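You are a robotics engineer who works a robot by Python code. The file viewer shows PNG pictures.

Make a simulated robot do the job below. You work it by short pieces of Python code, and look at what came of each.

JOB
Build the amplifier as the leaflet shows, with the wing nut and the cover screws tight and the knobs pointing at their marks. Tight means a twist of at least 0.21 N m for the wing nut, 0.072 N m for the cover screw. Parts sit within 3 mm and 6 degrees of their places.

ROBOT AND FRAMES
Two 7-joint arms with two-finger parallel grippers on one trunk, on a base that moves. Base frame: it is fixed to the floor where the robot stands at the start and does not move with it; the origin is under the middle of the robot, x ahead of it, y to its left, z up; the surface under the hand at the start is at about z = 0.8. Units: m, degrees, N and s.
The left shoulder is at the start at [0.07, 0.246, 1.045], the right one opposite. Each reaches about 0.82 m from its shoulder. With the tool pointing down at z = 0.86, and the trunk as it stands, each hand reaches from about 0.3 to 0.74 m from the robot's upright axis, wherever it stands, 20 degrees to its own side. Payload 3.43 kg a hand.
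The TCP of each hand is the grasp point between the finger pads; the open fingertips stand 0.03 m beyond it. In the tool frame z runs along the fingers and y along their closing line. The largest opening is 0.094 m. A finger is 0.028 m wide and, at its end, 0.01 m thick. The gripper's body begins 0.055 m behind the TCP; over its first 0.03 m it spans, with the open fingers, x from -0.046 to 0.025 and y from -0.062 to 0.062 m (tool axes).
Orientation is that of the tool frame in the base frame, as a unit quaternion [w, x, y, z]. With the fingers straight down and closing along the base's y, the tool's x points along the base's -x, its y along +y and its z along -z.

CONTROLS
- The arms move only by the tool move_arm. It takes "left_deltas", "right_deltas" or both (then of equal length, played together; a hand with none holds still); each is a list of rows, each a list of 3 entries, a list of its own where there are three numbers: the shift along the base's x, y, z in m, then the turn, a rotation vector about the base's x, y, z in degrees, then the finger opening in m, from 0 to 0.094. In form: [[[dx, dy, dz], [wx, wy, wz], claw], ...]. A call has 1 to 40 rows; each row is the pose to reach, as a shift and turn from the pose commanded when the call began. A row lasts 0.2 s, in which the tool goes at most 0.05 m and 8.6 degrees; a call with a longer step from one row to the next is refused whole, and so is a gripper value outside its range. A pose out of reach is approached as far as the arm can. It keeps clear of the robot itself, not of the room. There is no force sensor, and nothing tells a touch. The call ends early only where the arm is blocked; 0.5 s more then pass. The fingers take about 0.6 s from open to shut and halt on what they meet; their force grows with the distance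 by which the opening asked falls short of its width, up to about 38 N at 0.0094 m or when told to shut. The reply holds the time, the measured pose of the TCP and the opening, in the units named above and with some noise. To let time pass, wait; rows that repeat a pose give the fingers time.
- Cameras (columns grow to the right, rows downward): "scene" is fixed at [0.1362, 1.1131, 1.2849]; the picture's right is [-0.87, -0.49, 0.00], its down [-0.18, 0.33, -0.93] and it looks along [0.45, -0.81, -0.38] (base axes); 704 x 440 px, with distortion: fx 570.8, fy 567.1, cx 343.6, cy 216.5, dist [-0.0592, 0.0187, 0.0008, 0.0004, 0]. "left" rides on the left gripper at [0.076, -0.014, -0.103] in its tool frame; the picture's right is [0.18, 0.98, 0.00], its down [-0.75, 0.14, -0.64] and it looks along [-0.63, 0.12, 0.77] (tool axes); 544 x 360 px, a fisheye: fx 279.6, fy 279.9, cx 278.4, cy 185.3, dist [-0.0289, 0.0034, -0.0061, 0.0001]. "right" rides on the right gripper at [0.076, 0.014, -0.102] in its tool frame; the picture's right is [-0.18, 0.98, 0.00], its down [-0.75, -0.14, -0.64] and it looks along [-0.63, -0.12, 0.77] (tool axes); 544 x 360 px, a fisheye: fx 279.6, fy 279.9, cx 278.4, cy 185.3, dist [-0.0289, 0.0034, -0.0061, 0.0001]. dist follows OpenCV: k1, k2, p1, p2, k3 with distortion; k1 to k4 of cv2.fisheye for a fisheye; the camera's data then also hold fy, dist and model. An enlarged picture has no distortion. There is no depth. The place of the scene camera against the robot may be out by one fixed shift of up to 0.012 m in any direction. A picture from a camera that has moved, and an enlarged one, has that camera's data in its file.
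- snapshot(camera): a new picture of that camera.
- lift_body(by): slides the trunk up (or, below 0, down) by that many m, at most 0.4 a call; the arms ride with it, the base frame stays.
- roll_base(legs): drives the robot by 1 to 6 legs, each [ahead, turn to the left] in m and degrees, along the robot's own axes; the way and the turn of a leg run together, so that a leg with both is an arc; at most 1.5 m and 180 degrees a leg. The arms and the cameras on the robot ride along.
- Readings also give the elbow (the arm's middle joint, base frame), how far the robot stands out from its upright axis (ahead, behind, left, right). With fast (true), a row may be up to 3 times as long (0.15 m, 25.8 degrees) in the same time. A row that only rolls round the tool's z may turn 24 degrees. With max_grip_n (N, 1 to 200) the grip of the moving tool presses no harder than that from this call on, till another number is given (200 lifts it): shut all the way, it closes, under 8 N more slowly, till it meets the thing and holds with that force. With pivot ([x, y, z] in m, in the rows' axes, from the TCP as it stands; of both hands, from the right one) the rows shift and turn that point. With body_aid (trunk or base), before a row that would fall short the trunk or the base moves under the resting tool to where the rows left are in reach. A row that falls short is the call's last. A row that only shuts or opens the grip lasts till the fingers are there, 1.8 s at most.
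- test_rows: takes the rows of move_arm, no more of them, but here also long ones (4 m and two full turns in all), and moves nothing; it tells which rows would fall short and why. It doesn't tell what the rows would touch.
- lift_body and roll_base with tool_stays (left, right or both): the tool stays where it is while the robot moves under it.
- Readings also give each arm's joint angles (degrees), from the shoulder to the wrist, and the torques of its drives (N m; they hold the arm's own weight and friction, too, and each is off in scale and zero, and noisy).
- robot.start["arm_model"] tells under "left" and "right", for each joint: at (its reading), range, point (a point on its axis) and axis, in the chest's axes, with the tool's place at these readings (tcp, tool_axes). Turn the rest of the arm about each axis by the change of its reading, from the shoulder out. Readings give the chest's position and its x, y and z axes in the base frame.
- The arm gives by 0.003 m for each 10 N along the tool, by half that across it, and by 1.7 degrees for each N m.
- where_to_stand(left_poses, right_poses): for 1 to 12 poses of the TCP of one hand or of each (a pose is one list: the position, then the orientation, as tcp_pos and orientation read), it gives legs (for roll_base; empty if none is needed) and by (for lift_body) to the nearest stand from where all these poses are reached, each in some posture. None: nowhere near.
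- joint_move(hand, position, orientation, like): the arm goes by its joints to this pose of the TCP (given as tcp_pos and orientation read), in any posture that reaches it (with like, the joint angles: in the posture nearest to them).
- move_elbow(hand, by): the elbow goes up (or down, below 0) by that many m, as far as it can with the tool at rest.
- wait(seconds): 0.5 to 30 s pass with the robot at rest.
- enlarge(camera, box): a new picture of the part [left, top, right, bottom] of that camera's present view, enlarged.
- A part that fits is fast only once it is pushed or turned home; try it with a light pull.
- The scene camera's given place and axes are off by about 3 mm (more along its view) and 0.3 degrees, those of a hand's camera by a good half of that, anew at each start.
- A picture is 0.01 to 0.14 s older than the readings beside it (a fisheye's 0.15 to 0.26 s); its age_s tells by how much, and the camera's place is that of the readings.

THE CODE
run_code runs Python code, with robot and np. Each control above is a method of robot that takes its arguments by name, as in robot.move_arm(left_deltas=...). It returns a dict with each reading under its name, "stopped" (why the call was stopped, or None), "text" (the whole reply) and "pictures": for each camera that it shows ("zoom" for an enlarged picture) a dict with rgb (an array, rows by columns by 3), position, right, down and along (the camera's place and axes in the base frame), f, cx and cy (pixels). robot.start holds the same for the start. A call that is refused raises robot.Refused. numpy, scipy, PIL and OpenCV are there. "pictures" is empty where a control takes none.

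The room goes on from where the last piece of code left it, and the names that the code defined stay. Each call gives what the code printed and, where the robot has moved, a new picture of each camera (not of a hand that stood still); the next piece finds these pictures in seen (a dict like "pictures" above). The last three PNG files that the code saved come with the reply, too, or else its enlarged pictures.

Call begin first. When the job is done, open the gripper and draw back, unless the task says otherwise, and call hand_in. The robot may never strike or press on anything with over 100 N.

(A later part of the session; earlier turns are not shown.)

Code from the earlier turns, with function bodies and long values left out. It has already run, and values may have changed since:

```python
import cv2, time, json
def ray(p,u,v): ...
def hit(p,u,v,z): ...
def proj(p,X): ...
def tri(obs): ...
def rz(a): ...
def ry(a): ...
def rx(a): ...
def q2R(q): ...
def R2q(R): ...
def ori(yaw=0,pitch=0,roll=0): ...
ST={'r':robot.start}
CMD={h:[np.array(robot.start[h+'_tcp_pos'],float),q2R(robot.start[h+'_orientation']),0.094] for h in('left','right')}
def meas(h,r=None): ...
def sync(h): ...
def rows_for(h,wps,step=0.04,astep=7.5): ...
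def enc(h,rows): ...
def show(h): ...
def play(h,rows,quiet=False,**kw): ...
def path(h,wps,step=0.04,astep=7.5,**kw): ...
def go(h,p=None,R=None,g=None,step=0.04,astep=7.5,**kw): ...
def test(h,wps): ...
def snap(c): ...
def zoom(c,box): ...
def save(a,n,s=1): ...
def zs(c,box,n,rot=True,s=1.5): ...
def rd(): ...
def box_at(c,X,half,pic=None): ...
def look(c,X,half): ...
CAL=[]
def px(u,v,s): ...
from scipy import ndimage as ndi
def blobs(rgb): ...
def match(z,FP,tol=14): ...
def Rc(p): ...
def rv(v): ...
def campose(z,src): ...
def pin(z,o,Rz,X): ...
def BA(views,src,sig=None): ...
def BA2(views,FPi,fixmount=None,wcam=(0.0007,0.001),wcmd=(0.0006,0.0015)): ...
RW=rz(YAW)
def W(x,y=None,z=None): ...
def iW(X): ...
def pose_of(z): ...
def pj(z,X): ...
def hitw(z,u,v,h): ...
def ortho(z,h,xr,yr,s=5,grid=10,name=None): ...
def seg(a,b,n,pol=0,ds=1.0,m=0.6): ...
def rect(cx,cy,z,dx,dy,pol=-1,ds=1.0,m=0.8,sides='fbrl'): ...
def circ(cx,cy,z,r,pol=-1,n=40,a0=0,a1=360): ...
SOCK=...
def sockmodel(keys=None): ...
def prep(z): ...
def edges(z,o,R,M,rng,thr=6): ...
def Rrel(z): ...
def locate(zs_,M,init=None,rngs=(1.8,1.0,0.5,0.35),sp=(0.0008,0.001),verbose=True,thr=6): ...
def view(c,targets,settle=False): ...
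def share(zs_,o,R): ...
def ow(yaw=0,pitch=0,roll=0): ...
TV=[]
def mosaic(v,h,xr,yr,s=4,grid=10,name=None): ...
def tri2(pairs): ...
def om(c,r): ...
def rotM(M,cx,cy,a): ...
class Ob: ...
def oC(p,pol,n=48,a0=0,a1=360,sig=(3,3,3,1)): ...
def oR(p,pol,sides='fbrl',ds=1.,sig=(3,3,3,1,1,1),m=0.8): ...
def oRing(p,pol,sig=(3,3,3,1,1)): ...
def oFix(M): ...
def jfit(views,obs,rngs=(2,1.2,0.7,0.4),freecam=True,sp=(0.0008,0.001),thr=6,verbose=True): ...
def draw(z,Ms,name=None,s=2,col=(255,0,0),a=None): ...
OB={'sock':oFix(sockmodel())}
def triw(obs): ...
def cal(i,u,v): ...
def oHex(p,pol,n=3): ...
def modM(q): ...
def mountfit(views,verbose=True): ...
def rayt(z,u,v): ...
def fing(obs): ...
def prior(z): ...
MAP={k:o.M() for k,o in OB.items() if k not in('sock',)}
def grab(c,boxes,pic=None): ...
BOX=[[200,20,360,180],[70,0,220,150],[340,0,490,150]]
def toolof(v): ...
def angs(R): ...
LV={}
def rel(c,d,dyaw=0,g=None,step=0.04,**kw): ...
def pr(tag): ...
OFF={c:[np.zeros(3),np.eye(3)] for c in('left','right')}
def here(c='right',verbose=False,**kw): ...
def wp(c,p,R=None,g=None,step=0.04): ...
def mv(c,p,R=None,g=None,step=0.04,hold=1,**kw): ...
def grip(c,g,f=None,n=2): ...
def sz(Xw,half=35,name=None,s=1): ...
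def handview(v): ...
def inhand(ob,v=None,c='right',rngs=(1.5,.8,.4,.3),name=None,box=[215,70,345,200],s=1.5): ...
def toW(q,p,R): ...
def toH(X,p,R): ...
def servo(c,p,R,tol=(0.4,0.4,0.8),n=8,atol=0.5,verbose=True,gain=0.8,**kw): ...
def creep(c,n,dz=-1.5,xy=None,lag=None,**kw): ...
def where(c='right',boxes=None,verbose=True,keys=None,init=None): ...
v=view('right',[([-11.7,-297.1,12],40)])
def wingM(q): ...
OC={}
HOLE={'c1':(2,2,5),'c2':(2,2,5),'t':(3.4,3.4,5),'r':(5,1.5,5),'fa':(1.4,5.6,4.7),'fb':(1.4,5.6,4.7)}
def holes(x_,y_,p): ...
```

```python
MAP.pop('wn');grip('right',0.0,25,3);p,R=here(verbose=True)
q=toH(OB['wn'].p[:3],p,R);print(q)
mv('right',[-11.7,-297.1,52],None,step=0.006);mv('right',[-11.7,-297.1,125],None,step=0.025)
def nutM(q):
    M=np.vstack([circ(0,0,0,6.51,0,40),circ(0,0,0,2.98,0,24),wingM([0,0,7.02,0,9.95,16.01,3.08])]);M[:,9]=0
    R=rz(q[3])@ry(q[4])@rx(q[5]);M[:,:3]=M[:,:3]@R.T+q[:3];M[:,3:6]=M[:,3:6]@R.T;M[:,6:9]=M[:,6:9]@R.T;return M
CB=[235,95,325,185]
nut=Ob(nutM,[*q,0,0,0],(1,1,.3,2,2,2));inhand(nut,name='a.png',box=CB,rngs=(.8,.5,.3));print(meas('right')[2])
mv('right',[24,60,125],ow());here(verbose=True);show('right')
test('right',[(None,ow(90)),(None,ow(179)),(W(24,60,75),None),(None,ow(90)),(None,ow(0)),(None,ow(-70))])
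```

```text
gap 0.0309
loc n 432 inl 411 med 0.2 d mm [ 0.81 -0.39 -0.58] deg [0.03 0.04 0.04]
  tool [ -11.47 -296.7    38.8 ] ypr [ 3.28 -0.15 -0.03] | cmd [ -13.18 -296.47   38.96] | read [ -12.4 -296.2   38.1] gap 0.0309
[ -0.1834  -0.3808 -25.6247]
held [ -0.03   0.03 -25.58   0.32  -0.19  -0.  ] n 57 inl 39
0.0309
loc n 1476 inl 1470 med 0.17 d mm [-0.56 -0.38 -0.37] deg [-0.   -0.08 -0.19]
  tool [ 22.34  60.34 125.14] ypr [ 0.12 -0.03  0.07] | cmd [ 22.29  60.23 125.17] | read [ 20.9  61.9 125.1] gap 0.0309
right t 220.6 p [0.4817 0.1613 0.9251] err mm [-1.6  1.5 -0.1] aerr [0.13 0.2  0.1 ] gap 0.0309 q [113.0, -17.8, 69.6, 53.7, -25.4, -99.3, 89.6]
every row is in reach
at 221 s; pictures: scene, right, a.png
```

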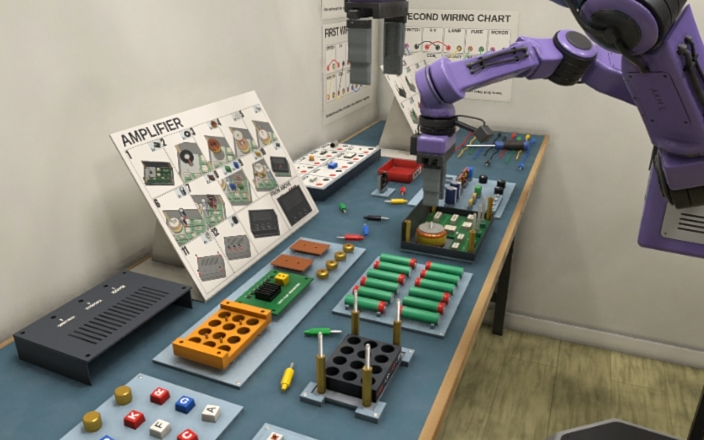

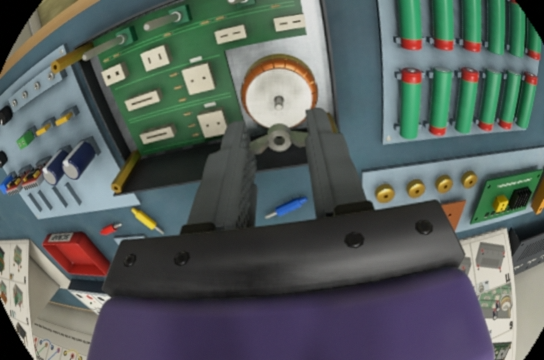

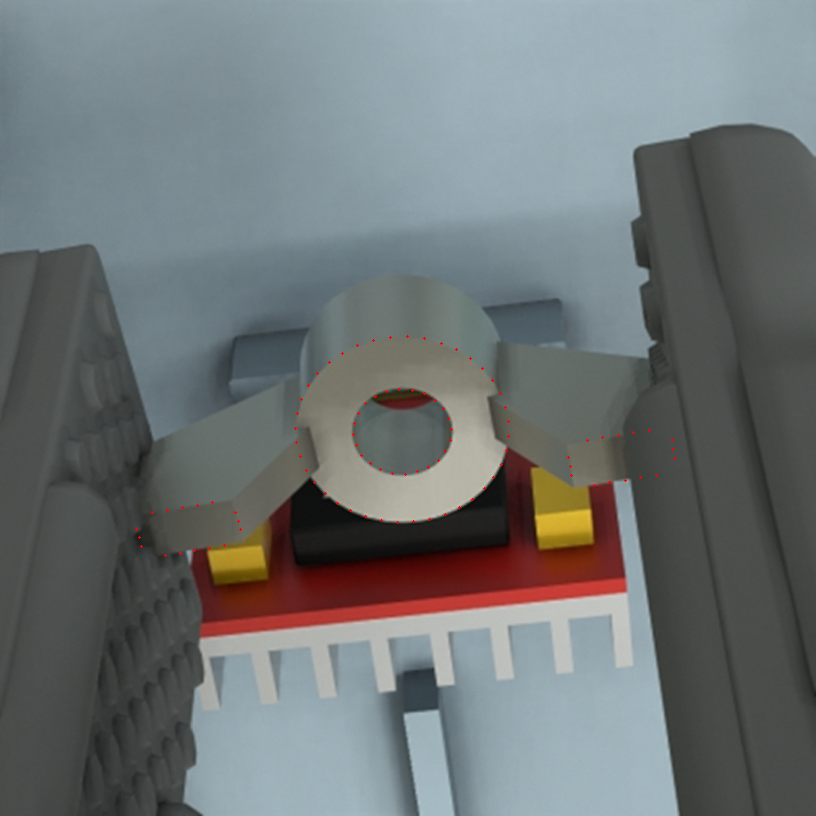

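```python
def roll(c,deg,dz=0,step=15,hold=1,**kw):
    p,R,g=CMD[c];n=int(np.ceil(abs(deg)/step));rows=[]
    for i in range(1,n+1):rows.append((p+np.array([0,0,dz/1e3*i/n]),R@rz(-deg*i/n),g))
    return play(c,rows+[rows[-1]]*hold,quiet=True,**kw)
r=roll('right',150);show('right');print(r['text'].split('\n')[-7:]);here(verbose=True)
mv('right',[24,60,95],ow(150),step=0.01);servo('right',[24,60,89],ow(150),tol=(.3,.3,1),n=12,verbose=2)
save(np.hstack([z['rgb'] for z in LV['right']]),'a.png');sz([24,60,50],15,'b.png');
```

```text
right t 223.4 p [0.4835 0.1594 0.9249] err mm [ 0.2 -0.4 -0.3] aerr [-0.2   0.16  0.01] gap 0.0309 q [94.9, -15.4, 96.7, 54.1, -48.3, -120.3, -45.0]
['right_elbow: [0.3418, -0.1384, 1.0732]', "right joints allow a turn about the tool's z of: [200.0, -140.0]", 'trunk travel left (down, up): [-0.625, 0.215]', 'robot x, y, heading: [0.0028, 0.0011, -0.2]', 'stands out: [0.574, 0.272, 0.484, 0.313]', 'chest position: [0.0002, 0.0016, 1.048]', 'chest axes: [[1.0, 0.0, -0.0001], [0.0, 1.0, -0.0002], [0.0001, 0.0002, 1.0]]']
loc n 1317 inl 1289 med 0.22 d mm [ 0.38 -1.58  1.04] deg [-0.22 -0.03 -0.45]
  tool [ 23.97  58.79 125.69] ypr [149.56  -0.05   0.35] | cmd [ 22.29  60.23 125.17] | read [ 22.5  59.8 124.9] gap 0.0309
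servo: large error [0.691  4.2002 7.1935]
servo 0 at [24.69 64.2  96.19] err [0.69 4.2  7.19] ypr [150.38   0.    -0.1 ] gap 0.0309
[[ 0.69  4.2   7.19  0.09 -0.04  0.38]]
at 225 s; pictures: scene, right, a.png, b.png
```

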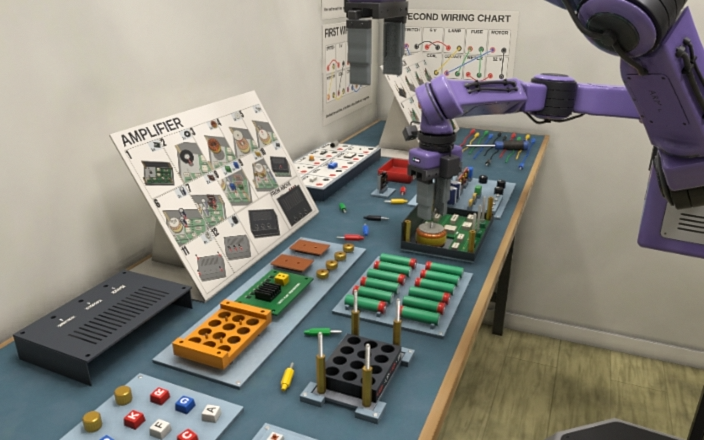

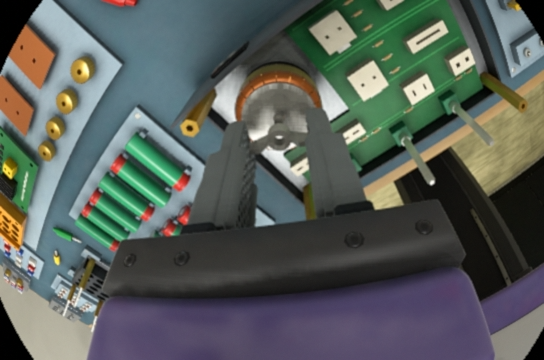

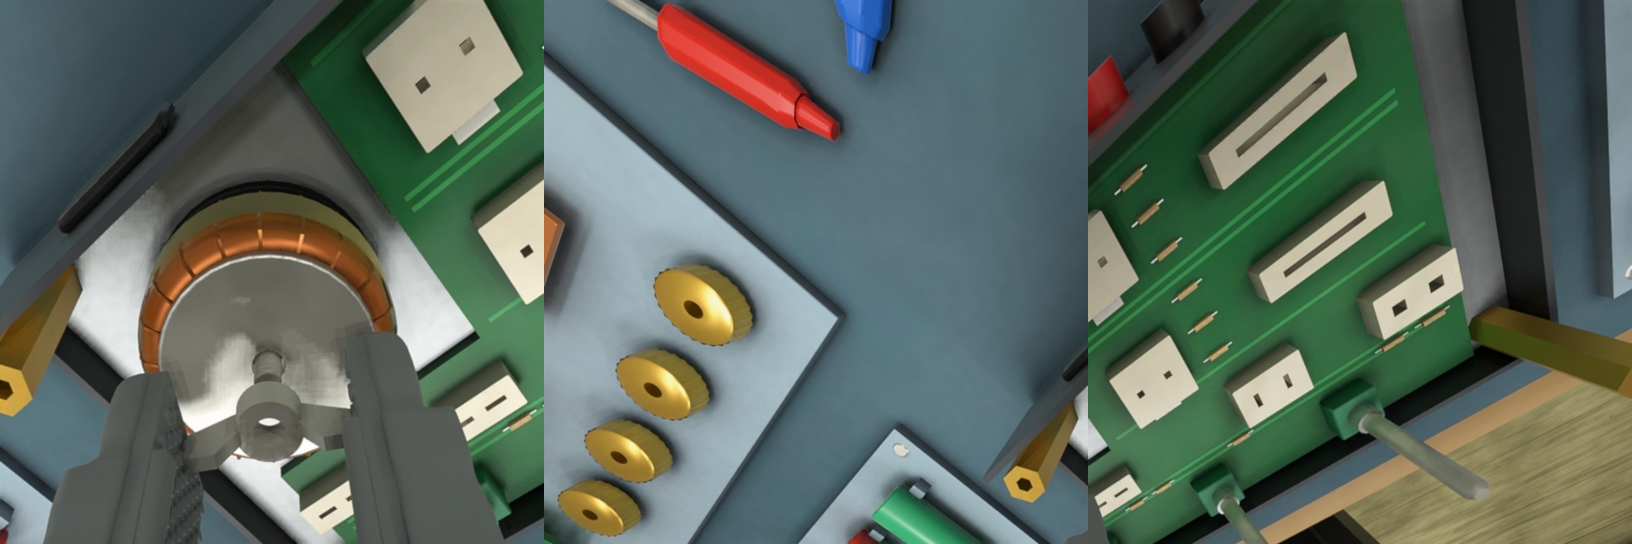

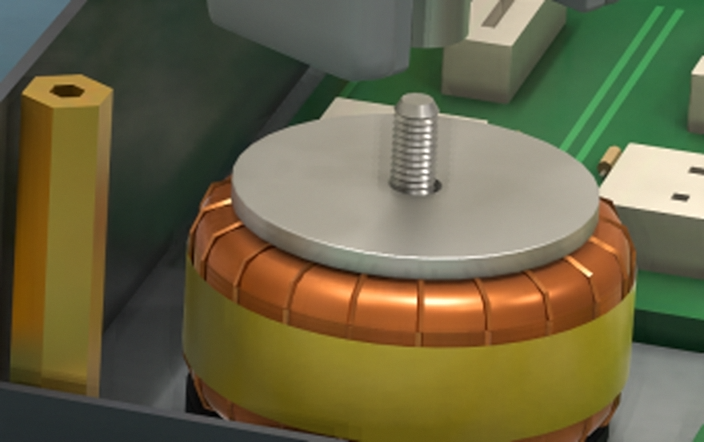

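```python
p,R=here(verbose=True);v=LV['right'];M=[m for k,m in MAP.items() if k[0]=='S' or k[:2] in('so','C_')]
save(np.hstack([draw(v[0],M+[circ(24,60,52,2)],s=1.4),draw(v[2],M,s=1.4)]),'a.png');show('right')
```

```text
loc n 632 inl 593 med 0.24 d mm [-0.49  2.31  0.56] deg [-0.33  0.02 -0.19]
  tool [24.71 63.87 96.21] ypr [150.37   0.01  -0.11] | cmd [22.32 61.44 94.48] | read [23.2 59.7 94.3] gap 0.0309
right t 224.7 p [0.4843 0.1593 0.8943] err mm [ 1.1 -1.7 -0.2] aerr [0.13 0.11 0.04] gap 0.0309 q [92.0, -14.5, 94.7, 55.7, -52.3, -115.6, -47.7]
at 225 s; pictures: a.png
```

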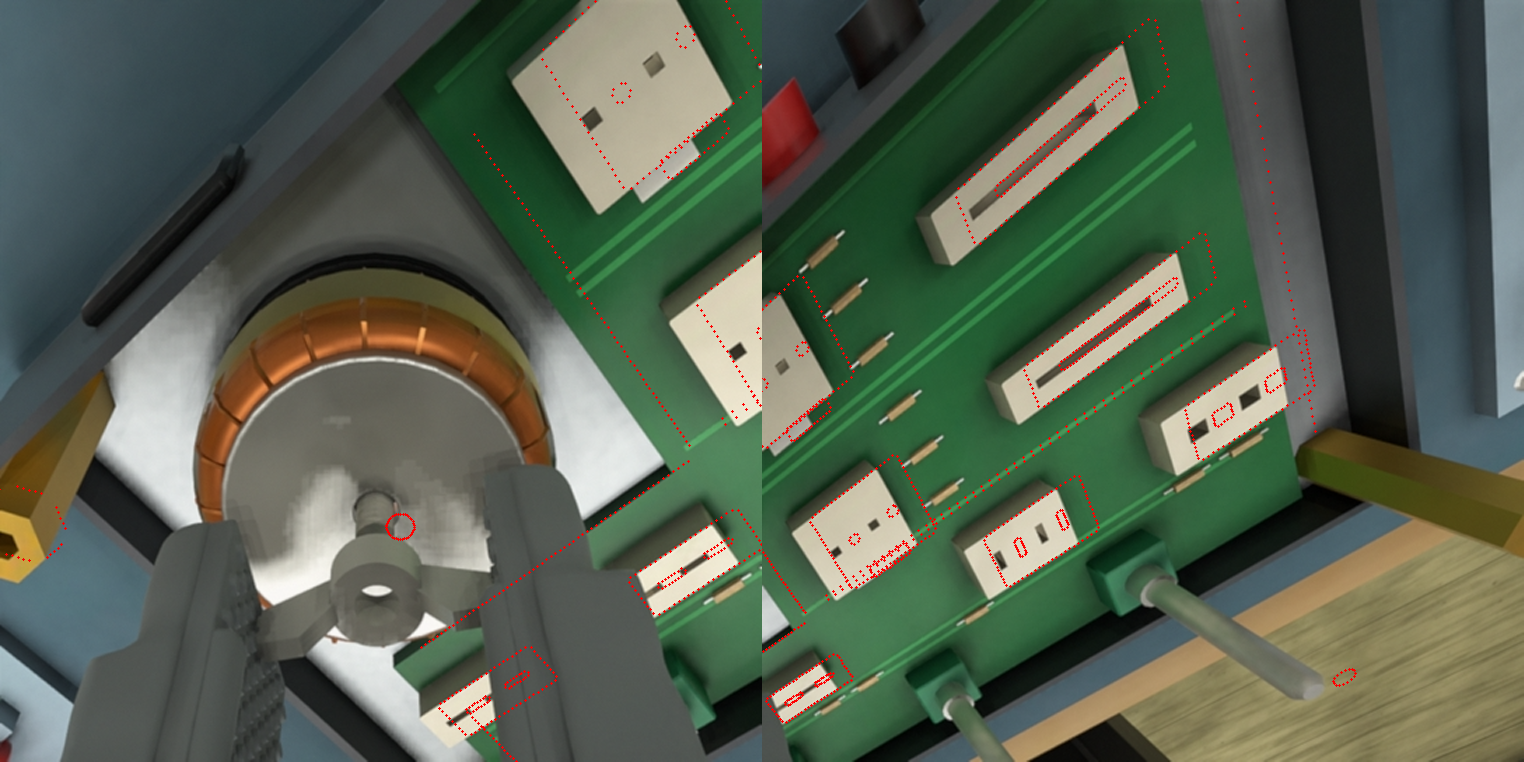

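```python
def coarse(v,M,o,R,span=(5,5,3),st=0.5):
    G=np.stack(np.meshgrid(*[np.arange(-s,s+.01,st) for s in span],indexing='ij'),-1).reshape(-1,3);sc=np.zeros(len(G));M=M[::2]
    for z in v:
        g=prep(z);H,Wd=g.shape[:2];Rz=R@Rrel(z);X=W(M[:,:3]);P=pin(z,o,Rz,X)
        ok=(P[:,0]>5)&(P[:,0]<Wd-5)&(P[:,1]>5)&(P[:,1]<H-5)&(((X-o)@Rz[:,2])>.02)
        if ok.sum()<2:continue
        m=M[ok];X=X[ok];P=P[ok];T=pin(z,o,Rz,W(m[:,:3]+.05*m[:,3:6]))-P;Nn=pin(z,o,Rz,W(m[:,:3]+.05*m[:,6:9]))-P
        T/=np.linalg.norm(T,axis=1)[:,None]+1e-12;n=np.c_[-T[:,1],T[:,0]];n*=np.where((n*Nn).sum(1)<0,-1,1)[:,None]
        J=np.stack([((pin(z,o+RW[:,i]*1e-3,Rz,X)-P)*n).sum(1) for i in range(3)],1)
        L=int(min(120,np.abs(J).dot(span).max()+4));s=np.arange(-L-1,L+2);Q=(P[:,None]+n[:,None]*s[None,:,None]).astype(np.float32)
        pr=cv2.remap(g,Q[...,0],Q[...,1],cv2.INTER_LINEAR,borderMode=cv2.BORDER_REPLICATE);d=pr[:,2:]-pr[:,:-2];pol=m[:,9:10]
        d=np.where(pol==0,np.sqrt((d**2).mean(2)),d.mean(2)*pol);d=np.tanh(np.clip(d-3,0,None)/20)
        d=ndi.gaussian_filter1d(ndi.maximum_filter1d(d,3,axis=1),1.5,axis=1)
        I=np.clip(np.rint(G@J.T).astype(int)+L,0,2*L);sc+=d[np.arange(len(m))[None],I].sum(1)
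    sc=sc*np.exp(-.5*((G/np.array(span))**2).sum(1)*.15)
    return o+RW@G[sc.argmax()]/1e3,R
def _where(c='right',boxes=None,verbose=True,keys=None,init=None):
    v=grab(c,boxes or BOX);M=np.vstack([m for k,m in MAP.items() if keys is None or k in keys])
    o,R=prior(v[0]);M=M[((W(M[:,:3])-o)@R[:,2])>0.03]
    locate(v,M,rngs=(1.6,1.0,0.6,0.35),verbose=verbose,init=init or coarse(v,M,o,R),sp=(0.0015,0.002));LV[c]=v;p,R=toolof(v)
    if verbose:print('  tool',p.round(2),'ypr',angs(R).round(2),'| cmd',iW(CMD[c][0]).round(2),'| read',iW(meas(c)[0]).round(1),'gap',meas(c)[2])
    return p,R
p,R=here(verbose=True);v=LV['right']
save(np.hstack([draw(v[0],M+[circ(24,60,52,2)],s=1.2),draw(v[2],M,s=1.2)]),'a.png')
```

```text
loc n 1291 inl 1267 med 0.26 d mm [-0.12 -2.69  0.69] deg [-0.28 -0.03 -0.22]
  tool [24.69 58.95 96.33] ypr [150.35  -0.01  -0.18] | cmd [22.32 61.44 94.48] | read [23.2 59.7 94.3] gap 0.0309
at 225 s; pictures: a.png
```

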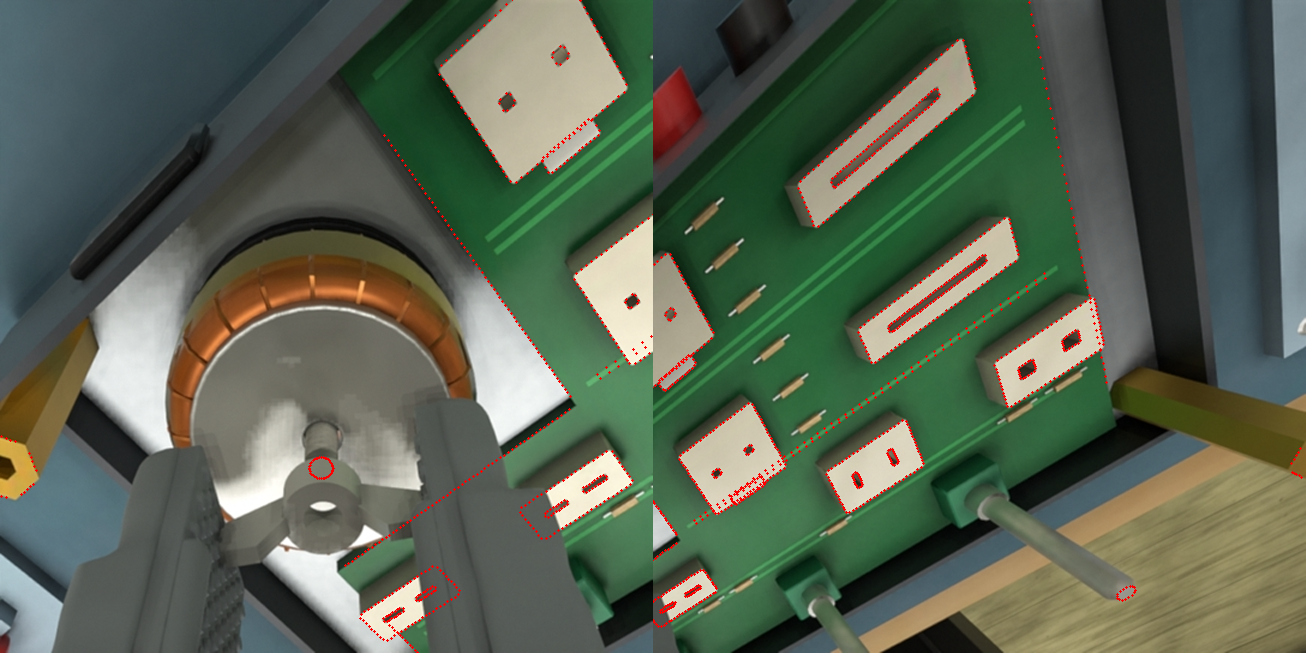

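```python
mv('right',[24,60,89],None,step=0.004);servo('right',[24,60,88],ow(150),tol=(.3,.3,1),n=12)
creep('right',6,dz=-1.2,xy=(24,60),lag=2.2)
inhand(nut,name='a.png',box=CB,rngs=(.8,.5,.3),s=1);sz([24,60,50],15,'b.png');
```

```text
servo 8 at [24.11 59.88 88.65] err [ 0.11 -0.12  0.65] ypr [150.34   0.1   -0.24] gap 0.0309
true [22.94 60.56 87.39] off [ 1.52 -2.57  1.31] [150.34   0.12  -0.24] tq [15.87, 1.54, 6.43, 0.48, -0.1, -0.05, 0.01] 0.0309
true [24.26 60.   85.61] off [ 2.21 -2.79  0.73] [150.35   0.14  -0.24] tq [16.23, 1.63, 6.35, 0.5, -0.07, -0.08, -0.02] 0.0309
true [24.   61.06 84.55] off [ 2.1  -1.73  0.87] [150.35   0.11  -0.23] tq [15.74, 1.39, 6.34, 0.55, -0.06, -0.02, 0.02] 0.0309
true [24.56 60.26 83.29] off [ 2.66 -1.89  0.82] [150.35   0.12  -0.24] tq [15.97, 1.14, 6.34, 0.45, -0.08, -0.04, 0.02] 0.0309
true [23.82 59.97 82.04] off [ 2.26 -2.02  0.76] [150.34   0.12  -0.23] tq [15.72, 1.23, 6.33, 0.62, -0.08, -0.05, 0.02] 0.0309
true [23.9  60.58 80.88] off [ 2.23 -1.43  0.8 ] [150.34  -0.    -0.13] tq [15.37, -0.59, 6.93, 1.15, 0.32, 0.53, 0.0] 0.0309
held [  0.15   0.04 -25.86  -0.01   0.03  -0.04] n 56 inl 44
at 241 s; pictures: scene, right, a.png, b.png
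```

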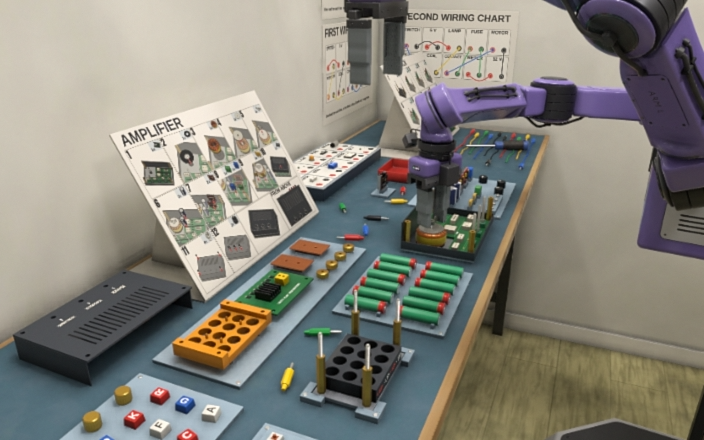

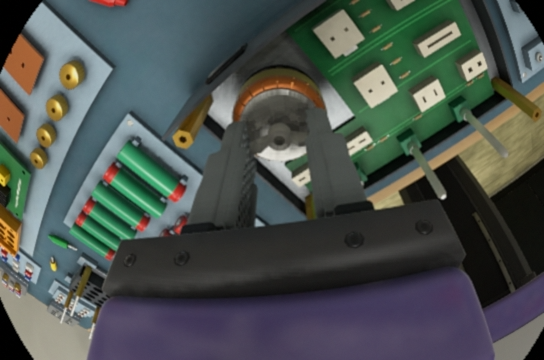

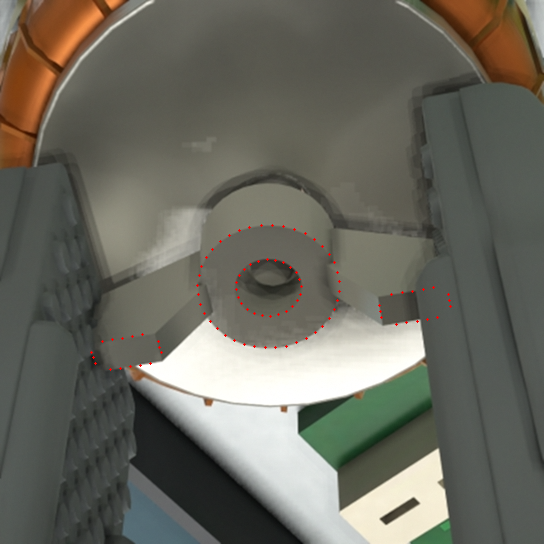

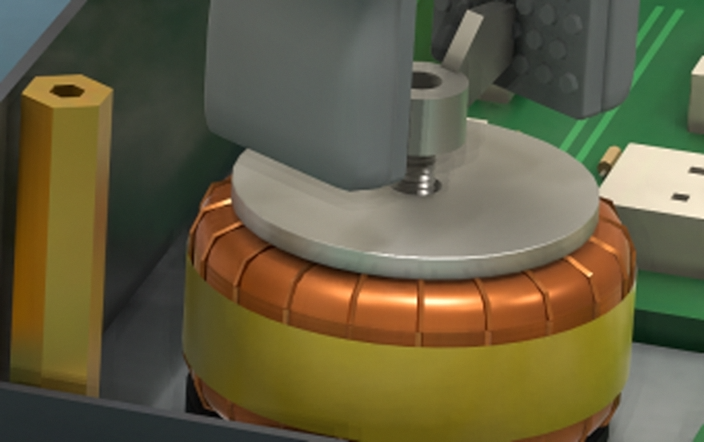

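```python
AM=robot.start['arm_model']
def jac(c,r=None):
    r=r or ST['r'];m=AM[c];q=np.radians(np.array(r[c+'_joint angles'])-m['at']);R=np.eye(3);t=np.zeros(3);P=[];Ax=[]
    for i in range(7):
        a=R@np.array(m['axis'][i]);p=R@np.array(m['point'][i])+t;P.append(p);Ax.append(a)
        Ri=rv(a/np.linalg.norm(a)*q[i]);R=Ri@R;t=Ri@(t-p)+p
    tcp=R@np.array(m['tcp'])+t;C=np.array(r['chest axes']).T
    return np.array([np.r_[C@np.cross(a,tcp-p),C@a] for a,p in zip(Ax,P)]),P,Ax,tcp
TQ0={}
def tq(c,n=1):
    T=[ST['r'][c+'_joint torques']]
    for i in range(n-1):T.append(rd()[c+'_joint torques'])
    return np.mean(T,0)
def tare(c,n=2):TQ0[c]=tq(c,n)
def force(c,n=1,T=None):
    # force that the tool puts on the world, chassis axes, acting at the fingertips; and twist about z
    J=jac(c)[0];d=(tq(c,n) if T is None else np.array(T))-TQ0[c];w=1/np.array([.2,.2,.15,.15,.04,.04,.03])
    l=CMD[c][1][:,2]*0.033;Jf=J[:,:3]+np.cross(J[:,3:],l);A_=np.c_[Jf,J[:,3:]]
    A2=np.vstack([A_*w[:,None],np.diag([0,0,0,1/.05,1/.05,0])]);f=np.linalg.lstsq(A2,np.r_[d*w,np.zeros(6)],rcond=None)[0]
    return np.r_[RW.T@f[:3],f[5]]
def creep(c,n,dz=-1.5,xy=None,lag=None,fmax=None,gain=0.6,**kw):
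    p,R=here(c,**kw);o0=OFF[c][0][2]
    for i in range(n):
        d=[0,0,dz] if xy is None else [gain*(xy[0]-p[0]),gain*(xy[1]-p[1]),dz]
        r=rel(c,d,step=0.003);rd();p,R=here(c,**kw);F=force(c)
        print('true',p.round(2),'off',OFF[c][0].round(2),angs(R).round(2),'F',F[:3].round(1),'Tz',F[3].round(3),meas(c)[2])
        if r['stopped'] or (lag and OFF[c][0][2]-o0>lag) or (fmax and -F[2]>fmax):break
    return p,R
TQ0['right']=np.mean([[15.87,1.54,6.43,.48,-.1,-.05,.01],[16.23,1.63,6.35,.5,-.07,-.08,-.02],[15.74,1.39,6.34,.55,-.06,-.02,.02],[15.97,1.14,6.34,.45,-.08,-.04,.02],[15.72,1.23,6.33,.62,-.08,-.05,.02]],0)
print(force('right',3))
creep('right',6,dz=-1.0,xy=(24,60),fmax=4)
sz([24,60,50],15,'b.png');
```

```text
[-0.64    3.1355 -0.5295  0.0037]
true [23.91 60.6  80.18] off [ 2.19 -1.06  1.1 ] [150.36  -0.03  -0.13] F [-0.6  3.1 -1.5] Tz 0.006 0.0309
true [23.71 60.05 78.87] off [ 1.94 -1.25  0.79] [150.33   0.07  -0.26] F [-1.7  0.7 -0.4] Tz -0.011 0.0309
true [24.06 59.9  77.64] off [ 2.12 -1.37  0.56] [150.22   0.05  -0.15] F [-0.9  2.8  0. ] Tz 0.012 0.0309
true [24.06 59.9  77.64] off [ 2.15 -1.43  1.56] [150.23   0.04  -0.16] F [-1.   3.3 -3. ] Tz -0.003 0.0309
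true [24.05 59.89 77.63] off [ 2.17 -1.5   2.56] [150.23   0.03  -0.18] F [-1.3  3.1 -4.8] Tz 0.014 0.0309
at 246 s; pictures: scene, right, b.png
```

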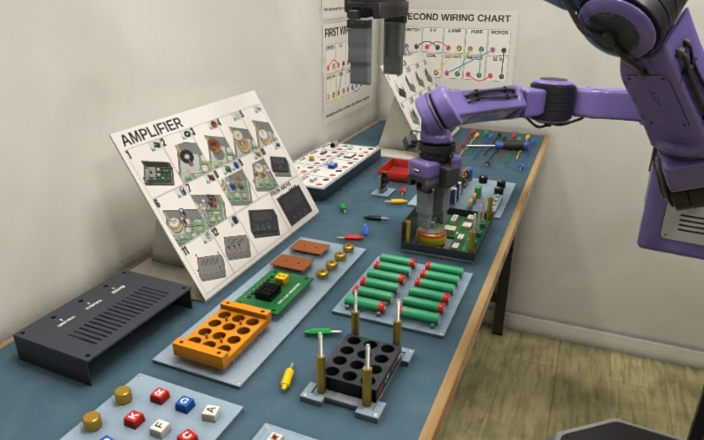

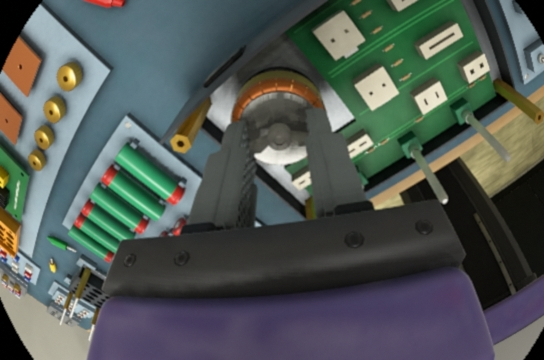

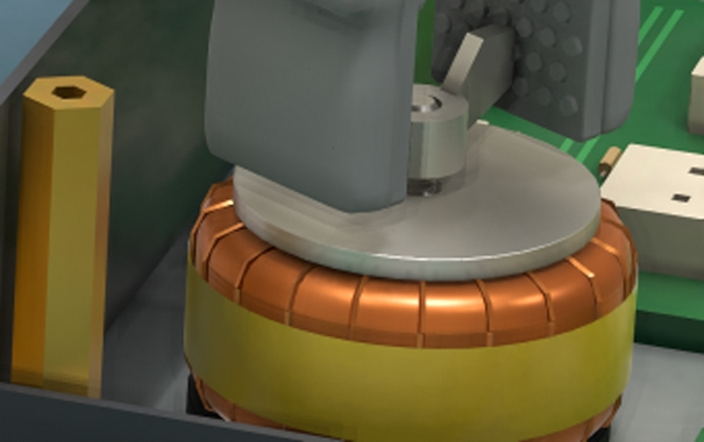

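```python
def nutyaw(show_=None):
    vv=handview(grab('right',[CB]));o=Ob(nutM,nut.p,(1,1,.3,5,2,2));jfit([vv],{'n':o},freecam=False,rngs=(1,.6,.3),verbose=False)
    if show_:draw(vv[0],[o.M()],show_,1)
    return o.p
def turn(c,n,deg=-30,lagz=1.6,xy=None,tmax=0.2,step=15,off=None,held=None):
    for i in range(n):
        p=iW(CMD[c][0])+OFF[c][0]
        d=np.array([0,0,OFF[c][0][2]-lagz])
        if off is not None:d[:2]=.5*(np.array(xy)-off-iW(CMD[c][0])[:2])
        if abs(d).max()>.4:CMD_=rel(c,np.clip(d,-1,1))
        r=roll(c,deg,step=step);T=tq(c,3);p,R=here(c)
        print('true',p.round(2),'off',OFF[c][0].round(2),angs(R).round(2),'cmdyaw',angs(CMD[c][1])[0].round(2),'T',T.round(2),'j7',ST['r'][c+'_joint angles'][6],meas(c)[2],'' if held is None else held().round(1))
        if r['stopped'] or abs(T[6])>tmax:break
grip('right',0,35,2)
turn('right',7,-30,lagz=2.0,held=nutyaw)
sz([24,60,50],15,'b.png');
```

```text
gap 0.031
true [24.   60.   77.39] off [ 2.13 -1.39  1.76] [120.36  -0.07  -0.06] cmdyaw 120.61 T [13.1  -0.44  5.16  1.38  0.74  0.23  0.05] j7 -19.7 0.031 [  0.2  -0.  -26.2  -0.1   0.   -0.3]
true [23.92 59.88 77.38] off [ 2.05 -1.51  1.75] [90.22  0.26 -0.18] cmdyaw 90.62 T [13.35  1.4   5.06  0.12  0.52 -0.    0.05] j7 7.2 0.031 [  0.2  -0.1 -26.   -0.4  -0.1  -0.8]
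true [23.85 59.93 77.23] off [ 1.98 -1.46  1.6 ] [60.45  0.28 -0.17] cmdyaw 60.61 T [14.27  1.9   5.5  -0.19  0.49 -0.05  0.07] j7 35.5 0.031 [ -0.   -0.  -25.7   0.2  -0.2  -0. ]
true [23.72 59.92 77.19] off [ 1.85 -1.47  1.96] [30.44  0.56 -0.12] cmdyaw 30.61 T [13.99  2.47  5.48 -1.13  0.6   0.09  0.07] j7 62.4 0.031 [  0.2  -0.1 -26.2  -0.1  -0.2  -0.7]
true [23.73 60.04 77.12] off [ 1.86 -1.35  1.89] [ 0.31  0.5  -0.  ] cmdyaw 0.61 T [13.79  2.4   5.66 -1.58  0.87  0.52  0.06] j7 89.7 0.031 [  0.   -0.  -26.    0.4   0.4  -0.1]
true [23.75 60.18 76.98] off [ 1.88 -1.21  1.75] [-29.78   0.38   0.09] cmdyaw -29.39 T [13.35  3.2   5.2  -2.27  0.84  0.4   0.03] j7 116.4 0.031 [  0.2   0.  -25.9   0.8   0.    0.1]
true [23.82 60.15 76.86] off [ 1.95 -1.24  1.63] [-59.79   0.1    0.21] cmdyaw -59.39 T [13.15  4.28  4.81 -3.34  0.57  0.2   0.02] j7 143.6 0.031 [  0.2  -0.  -25.8   0.7  -0.4  -0.4]
at 261 s; pictures: scene, right, b.png
```

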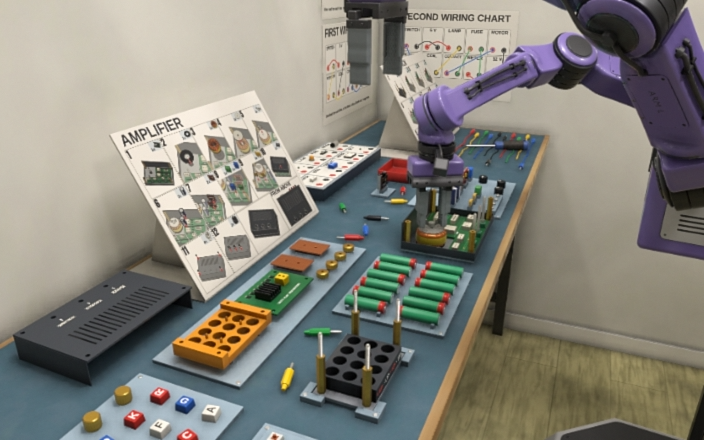

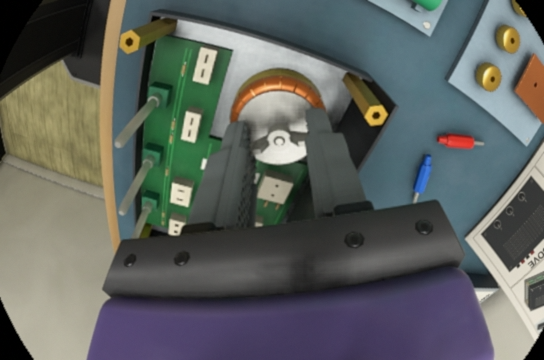

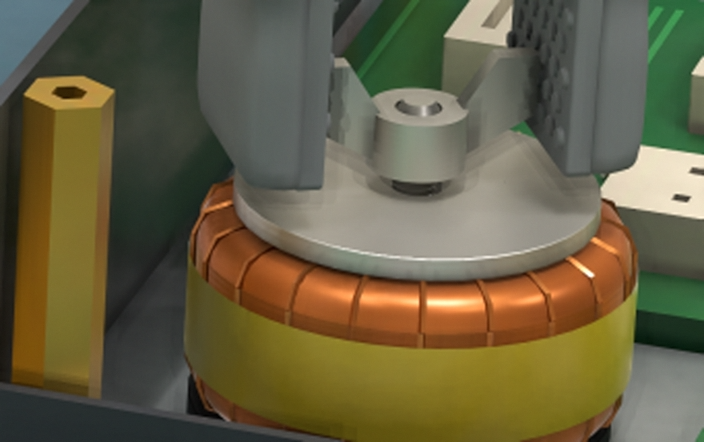

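```python
def regrip(c,xy,z,yaw,gopen,f,back=180):
    p,R=here(c);rel(c,[0,0,np.clip(OFF[c][0][2]-0.8,-1.5,2)]);grip(c,gopen,None,3);assert meas(c)[2]>gopen-.002
    roll(c,back,step=20);servo(c,[*xy,z],ow(yaw),tol=(.4,.5,.7),atol=.8)
    grip(c,0,f,3)
def stroke(c,n,deg,pitch=1.0,tmax=0.14,held=None,step=15,rep=3):
    for i in range(n):
        r=roll(c,deg,dz=pitch*deg/360,step=step);T=tq(c,rep);p,R=here(c)
        print('z',p.round(2),'off',OFF[c][0].round(1),'yaw',angs(R)[0].round(2),'cmd',angs(CMD[c][1])[0].round(2),'T7',T[6].round(3),meas(c)[2],'' if held is None else held()[[0,1,2,3]].round(1))
        if r['stopped'] or abs(T[6])>tmax:return False
    return True
for k in range(3):
    z=here()[0][2]
    regrip('right',(24,60),z,120,0.039,12)
    if not stroke('right',6,-30,held=nutyaw):break
sz([24,60,50],15,'b.png');
```

```text
gap 0.0388
servo 1 at [24.33 59.95 77.07] err [ 0.33 -0.05  0.22] ypr [120.09   0.33  -0.26] gap 0.0388
gap 0.0312
z [23.92 60.13 76.96] off [ 1.8 -2.5  0.5] yaw 90.52 cmd 90.62 T7 0.01 0.0312 [ -0.1  -0.  -26.    0.5]
z [24.03 60.09 76.86] off [ 1.9 -2.5  0.5] yaw 60.42 cmd 60.61 T7 0.007 0.0311 [ -0.3   0.  -25.7   1. ]
z [24.06 60.02 76.89] off [ 1.9 -2.6  0.6] yaw 30.17 cmd 30.61 T7 0.06 0.0311 [ -0.1  -0.1 -26.3   1.1]
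z [24.07 60.04 76.83] off [ 1.9 -2.5  0.6] yaw 0.2 cmd 0.61 T7 0.04 0.0312 [ -0.4  -0.  -25.9   1.4]
z [24.1  60.02 76.75] off [ 1.9 -2.6  0.6] yaw -30.0 cmd -29.39 T7 0.053 0.0311 [ -0.2   0.  -26.1   1.7]
z [24.09 59.93 76.67] off [ 1.9 -2.7  0.6] yaw -59.88 cmd -59.39 T7 0.05 0.0312 [ -0.2  -0.  -25.8   1.7]
gap 0.0393
servo 3 at [23.92 59.93 76.37] err [-0.08 -0.07 -0.29] ypr [120.25   0.19  -0.05] gap 0.0393
gap 0.0314
z [23.9  60.1  77.17] off [ 2.6 -1.8  0.8] yaw 89.88 cmd 90.62 T7 0.063 0.0314 [ -0.3  -0.1 -26.3   0.9]
z [23.91 59.98 77.02] off [ 2.6 -1.9  0.7] yaw 60.08 cmd 60.61 T7 0.06 0.0314 [ -0.4   0.1 -26.2   2. ]
z [23.92 59.96 76.92] off [ 2.6 -1.9  0.7] yaw 30.2 cmd 30.61 T7 0.073 0.0314 [ -0.3   0.  -26.3   2. ]
z [23.76 59.88 76.73] off [ 2.5 -2.   0.6] yaw -0.1 cmd 0.61 T7 0.06 0.0314 [ -0.3   0.  -26.    2.4]
z [23.74 60.04 76.57] off [ 2.5 -1.9  0.5] yaw -29.75 cmd -29.39 T7 0.02 0.0314 [ -0.1   0.1 -26.    2.6]
z [23.73 59.96 76.43] off [ 2.4 -2.   0.5] yaw -59.77 cmd -59.39 T7 0.03 0.0314 [  0.1   0.  -26.1   2.5]
gap 0.0392
servo 0 at [23.69 60.06 76.52] err [-0.31  0.06  0.09] ypr [119.97   0.05   0.1 ] gap 0.0392
gap 0.0314
z [24.06 59.84 76.22] off [ 2.8 -2.1  0.7] yaw 90.36 cmd 90.62 T7 0.047 0.0314 [  0.2  -0.  -26.3   2.1]
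z [23.88 59.8  76.04] off [ 2.6 -2.1  0.6] yaw 59.93 cmd 60.61 T7 0.057 0.0314 [  0.1   0.  -26.    2.7]
z [23.75 59.83 75.93] off [ 2.5 -2.1  0.5] yaw 30.23 cmd 30.61 T7 0.02 0.0314 [  0.3  -0.  -26.3   2.7]
z [23.66 60.   75.88] off [ 2.4 -1.9  0.6] yaw 0.18 cmd 0.61 T7 -0.0 0.0314 [  0.2   0.  -26.2   2.6]
z [23.72 60.19 75.82] off [ 2.4 -1.7  0.6] yaw -29.78 cmd -29.39 T7 0.007 0.0314 [  0.2   0.  -26.1   2.9]
z [23.86 60.22 75.72] off [ 2.6 -1.7  0.6] yaw -59.84 cmd -59.39 T7 0.037 0.0314 [  0.2  -0.  -25.9   2.6]
at 319 s; pictures: scene, b.png
```

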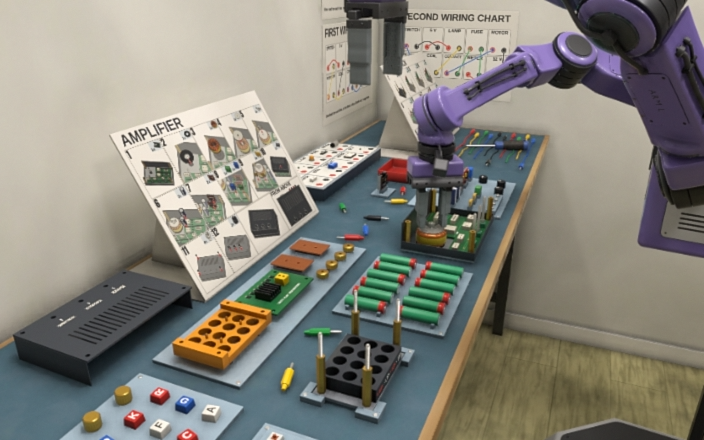

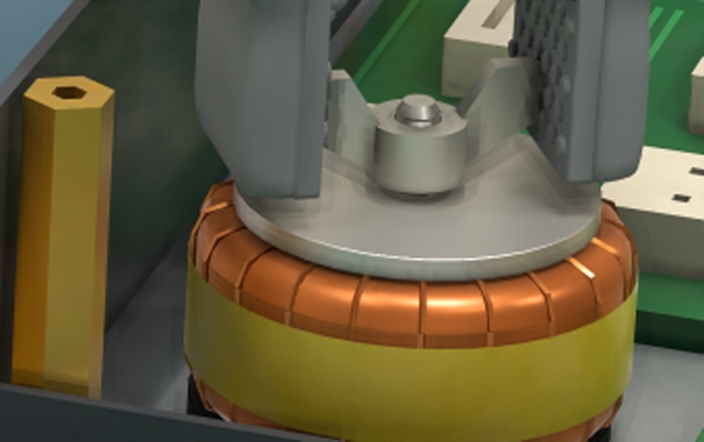

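```python
for k in range(3):
    p,R=here();y0=angs(R)[0]+nutyaw()[3];back=y0+180-angs(R)[0]
    regrip('right',(24,60),p[2],y0+180,0.039,14,back)
    if not stroke('right',9,-20,held=nutyaw,tmax=0.12,step=10):break
sz([24,60,50],15,'b.png');
```

```text
gap 0.0392
servo 6 at [23.64 60.41 75.9 ] err [-0.36  0.41  0.18] ypr [123.23   0.16   0.06] gap 0.0392
gap 0.031
z [23.93 60.62 75.71] off [ 3.1 -1.5  0.3] yaw 103.14 cmd 103.47 T7 0.06 0.031 [ -0.3  -0.1 -25.9  -0.6]
z [24.06 60.53 75.67] off [ 3.2 -1.6  0.3] yaw 82.93 cmd 83.47 T7 0.057 0.031 [ -0.6  -0.1 -26.1  -0.1]
z [24.19 60.49 75.55] off [ 3.4 -1.7  0.2] yaw 63.04 cmd 63.47 T7 0.053 0.031 [ -0.7   0.  -25.9  -0.1]
z [24.31 60.31 75.52] off [ 3.5 -1.8  0.2] yaw 42.98 cmd 43.47 T7 0.047 0.031 [ -0.5   0.  -25.9   0.1]
z [24.21 60.14 75.43] off [ 3.4 -2.   0.2] yaw 23.05 cmd 23.47 T7 0.06 0.031 [ -0.3  -0.  -26.4   0.1]
z [24.12 60.07 75.27] off [ 3.3 -2.1  0.1] yaw 3.1 cmd 3.47 T7 0.063 0.031 [ -0.3  -0.1 -25.9   0.2]
z [24.18 59.92 75.17] off [ 3.4 -2.2  0.1] yaw -16.94 cmd -16.53 T7 0.057 0.031 [ -0.3  -0.1 -25.7   0.3]
z [24.08 59.89 75.07] off [ 3.2 -2.3  0. ] yaw -36.96 cmd -36.53 T7 0.067 0.031 [ -0.2  -0.1 -25.9   0.7]
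z [23.92 59.88 75.01] off [ 3.1 -2.3  0. ] yaw -57.1 cmd -56.53 T7 0.067 0.031 [ -0.2  -0.  -25.9   1. ]
gap 0.0393
servo 5 at [24.   60.39 74.56] err [ 0.    0.39 -0.46] ypr [124.37   0.18   0.02] gap 0.0393
gap 0.0313
z [23.92 60.53 74.44] off [ 2.7 -1.4 -0.6] yaw 104.35 cmd 104.52 T7 0.03 0.0313 [ -0.1  -0.1 -26.   -0.8]
z [24.09 60.49 74.44] off [ 2.9 -1.4 -0.5] yaw 84.36 cmd 84.52 T7 0.027 0.0313 [ -0.3  -0.1 -25.8  -0.6]
z [24.23 60.47 74.33] off [ 3.  -1.4 -0.6] yaw 64.37 cmd 64.52 T7 0.04 0.0313 [ -0.3  -0.1 -25.7  -0.5]
z [24.36 60.32 74.33] off [ 3.1 -1.6 -0.5] yaw 44.36 cmd 44.52 T7 0.033 0.0313 [ -0.2  -0.1 -26.   -0.4]
z [24.4  60.19 74.32] off [ 3.2 -1.7 -0.5] yaw 24.32 cmd 24.52 T7 0.013 0.0313 [ -0.3  -0.  -25.9  -0.2]
z [24.34 60.13 74.29] off [ 3.1 -1.8 -0.5] yaw 4.27 cmd 4.52 T7 0.03 0.0313 [ -0.2  -0.1 -25.9  -0.3]
z [24.17 59.91 74.29] off [ 3.  -2.  -0.4] yaw -15.82 cmd -15.48 T7 0.043 0.0313 [ -0.1  -0.1 -26.    0. ]
z [24.   60.02 74.22] off [ 2.8 -1.9 -0.4] yaw -35.96 cmd -35.48 T7 0.053 0.0313 [  0.   -0.1 -26.    0.6]
z [23.91 59.92 74.2 ] off [ 2.7 -2.  -0.4] yaw -55.91 cmd -55.48 T7 0.053 0.0313 [  0.   -0.1 -25.8   0.7]
gap 0.0392
servo 3 at [24.38 59.8  73.85] err [ 0.38 -0.2  -0.35] ypr [124.72   0.01  -0.17] gap 0.0392
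gap 0.0314
z [24.03 59.83 74.27] off [ 2.2 -2.1 -0.6] yaw 105.11 cmd 105.24 T7 0.027 0.0314 [  0.5  -0.  -26.1   0.2]
z [23.95 59.66 74.23] off [ 2.1 -2.2 -0.6] yaw 84.9 cmd 85.24 T7 0.027 0.0314 [  0.3  -0.  -25.7   0.1]
z [23.83 59.66 74.1 ] off [ 2.  -2.2 -0.6] yaw 64.98 cmd 65.24 T7 0.04 0.0314 [  0.4  -0.  -25.9   0.1]
z [23.72 59.71 74.09] off [ 1.9 -2.2 -0.6] yaw 44.83 cmd 45.24 T7 0.047 0.0314 [  0.4  -0.  -25.9   0.3]
z [23.63 59.87 74.04] off [ 1.8 -2.  -0.6] yaw 24.89 cmd 25.24 T7 0.043 0.0314 [  0.5  -0.  -26.1   0.3]
z [23.64 59.93 73.95] off [ 1.8 -2.  -0.6] yaw 5.06 cmd 5.24 T7 0.013 0.0314 [  0.5  -0.  -26.1   0.4]
z [23.65 60.07 73.9 ] off [ 1.8 -1.8 -0.6] yaw -15.12 cmd -14.76 T7 0.053 0.0314 [  0.5  -0.1 -26.    0.3]
z [23.69 60.32 73.78] off [ 1.9 -1.6 -0.7] yaw -35.05 cmd -34.76 T7 0.04 0.0314 [  0.5  -0.1 -26.1   0.4]
z [23.8  60.3  73.69] off [ 2.  -1.6 -0.7] yaw -55.2 cmd -54.76 T7 0.06 0.0314 [  0.4  -0.  -25.7   0.7]
at 406 s; pictures: scene, right, b.png
```

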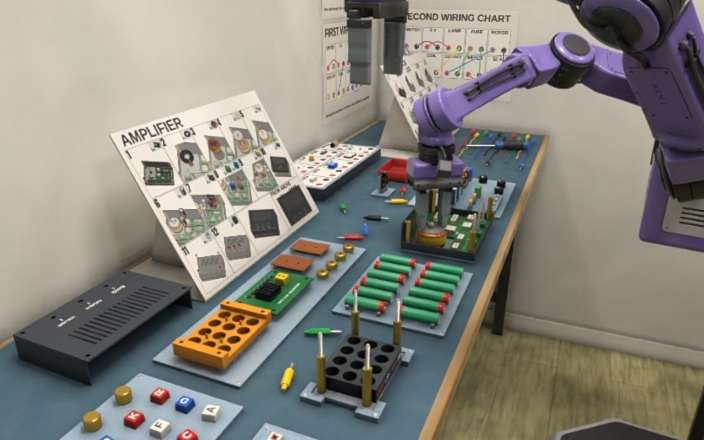

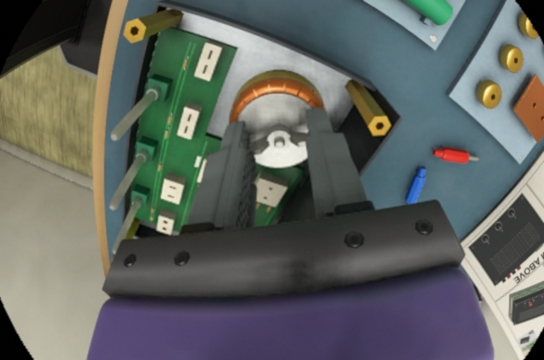

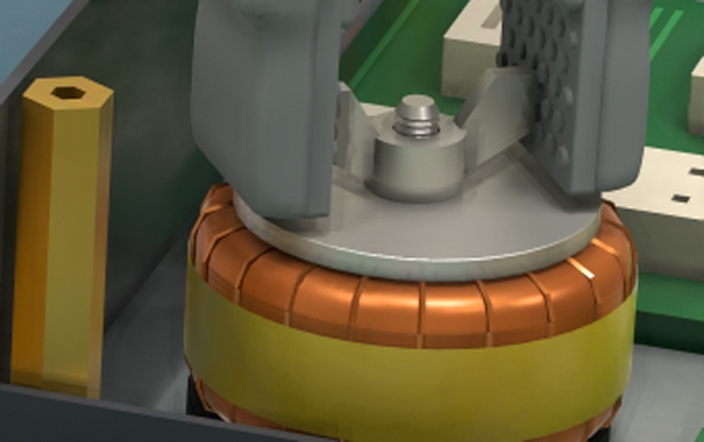

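```python
for k in range(2):
    p,R=here();y0=angs(R)[0]+nutyaw()[3];back=y0+180-angs(R)[0]
    regrip('right',(24,60),p[2],y0+180,0.039,16,back)
    if not stroke('right',12,-15,held=nutyaw,tmax=0.12,step=8):break
sz([24,60,50],15,'b.png');
```

```text
gap 0.0392
servo 5 at [24.32 60.37 74.37] err [0.32 0.37 0.67] ypr [125.64   0.09  -0.11] gap 0.0392
gap 0.031
z [23.99 60.26 74.24] off [ 2.6 -2.3 -1.8] yaw 110.57 cmd 110.92 T7 0.037 0.031 [ -0.2  -0.1 -26.1  -0.7]
z [23.96 60.23 74.32] off [ 2.6 -2.4 -1.7] yaw 95.73 cmd 95.92 T7 0.05 0.031 [ -0.1  -0.1 -26.    1.4]
z [24.08 60.26 74.29] off [ 2.7 -2.3 -1.7] yaw 80.6 cmd 80.92 T7 0.05 0.031 [ -0.3  -0.  -26.1  -0.3]
z [24.04 60.29 74.33] off [ 2.7 -2.3 -1.6] yaw 65.78 cmd 65.92 T7 0.063 0.031 [ -0.4   0.1 -26.1   0.4]
z [24.12 60.14 74.41] off [ 2.7 -2.5 -1.5] yaw 50.42 cmd 50.92 T7 0.07 0.031 [ -0.5   0.  -26.2   0.9]
z [24.19 60.12 74.42] off [ 2.8 -2.5 -1.5] yaw 35.59 cmd 35.92 T7 0.077 0.031 [ -0.5   0.  -26.1   0.8]
z [24.19 60.11 74.44] off [ 2.8 -2.5 -1.4] yaw 20.75 cmd 20.92 T7 0.11 0.031 [ -0.5   0.  -26.3   1.7]
z [24.13 60.1  74.43] off [ 2.8 -2.5 -1.4] yaw 5.55 cmd 5.92 T7 0.103 0.031 [ -0.5   0.  -26.2   0.4]
z [24.05 60.04 74.46] off [ 2.7 -2.6 -1.3] yaw -9.38 cmd -9.08 T7 0.09 0.031 [ -0.7  -0.  -25.9   1. ]
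z [23.95 60.05 74.49] off [ 2.6 -2.5 -1.2] yaw -24.23 cmd -24.08 T7 0.123 0.031 [ -0.5   0.  -26.2   1.7]
at 437 s; pictures: scene, right, b.png
```

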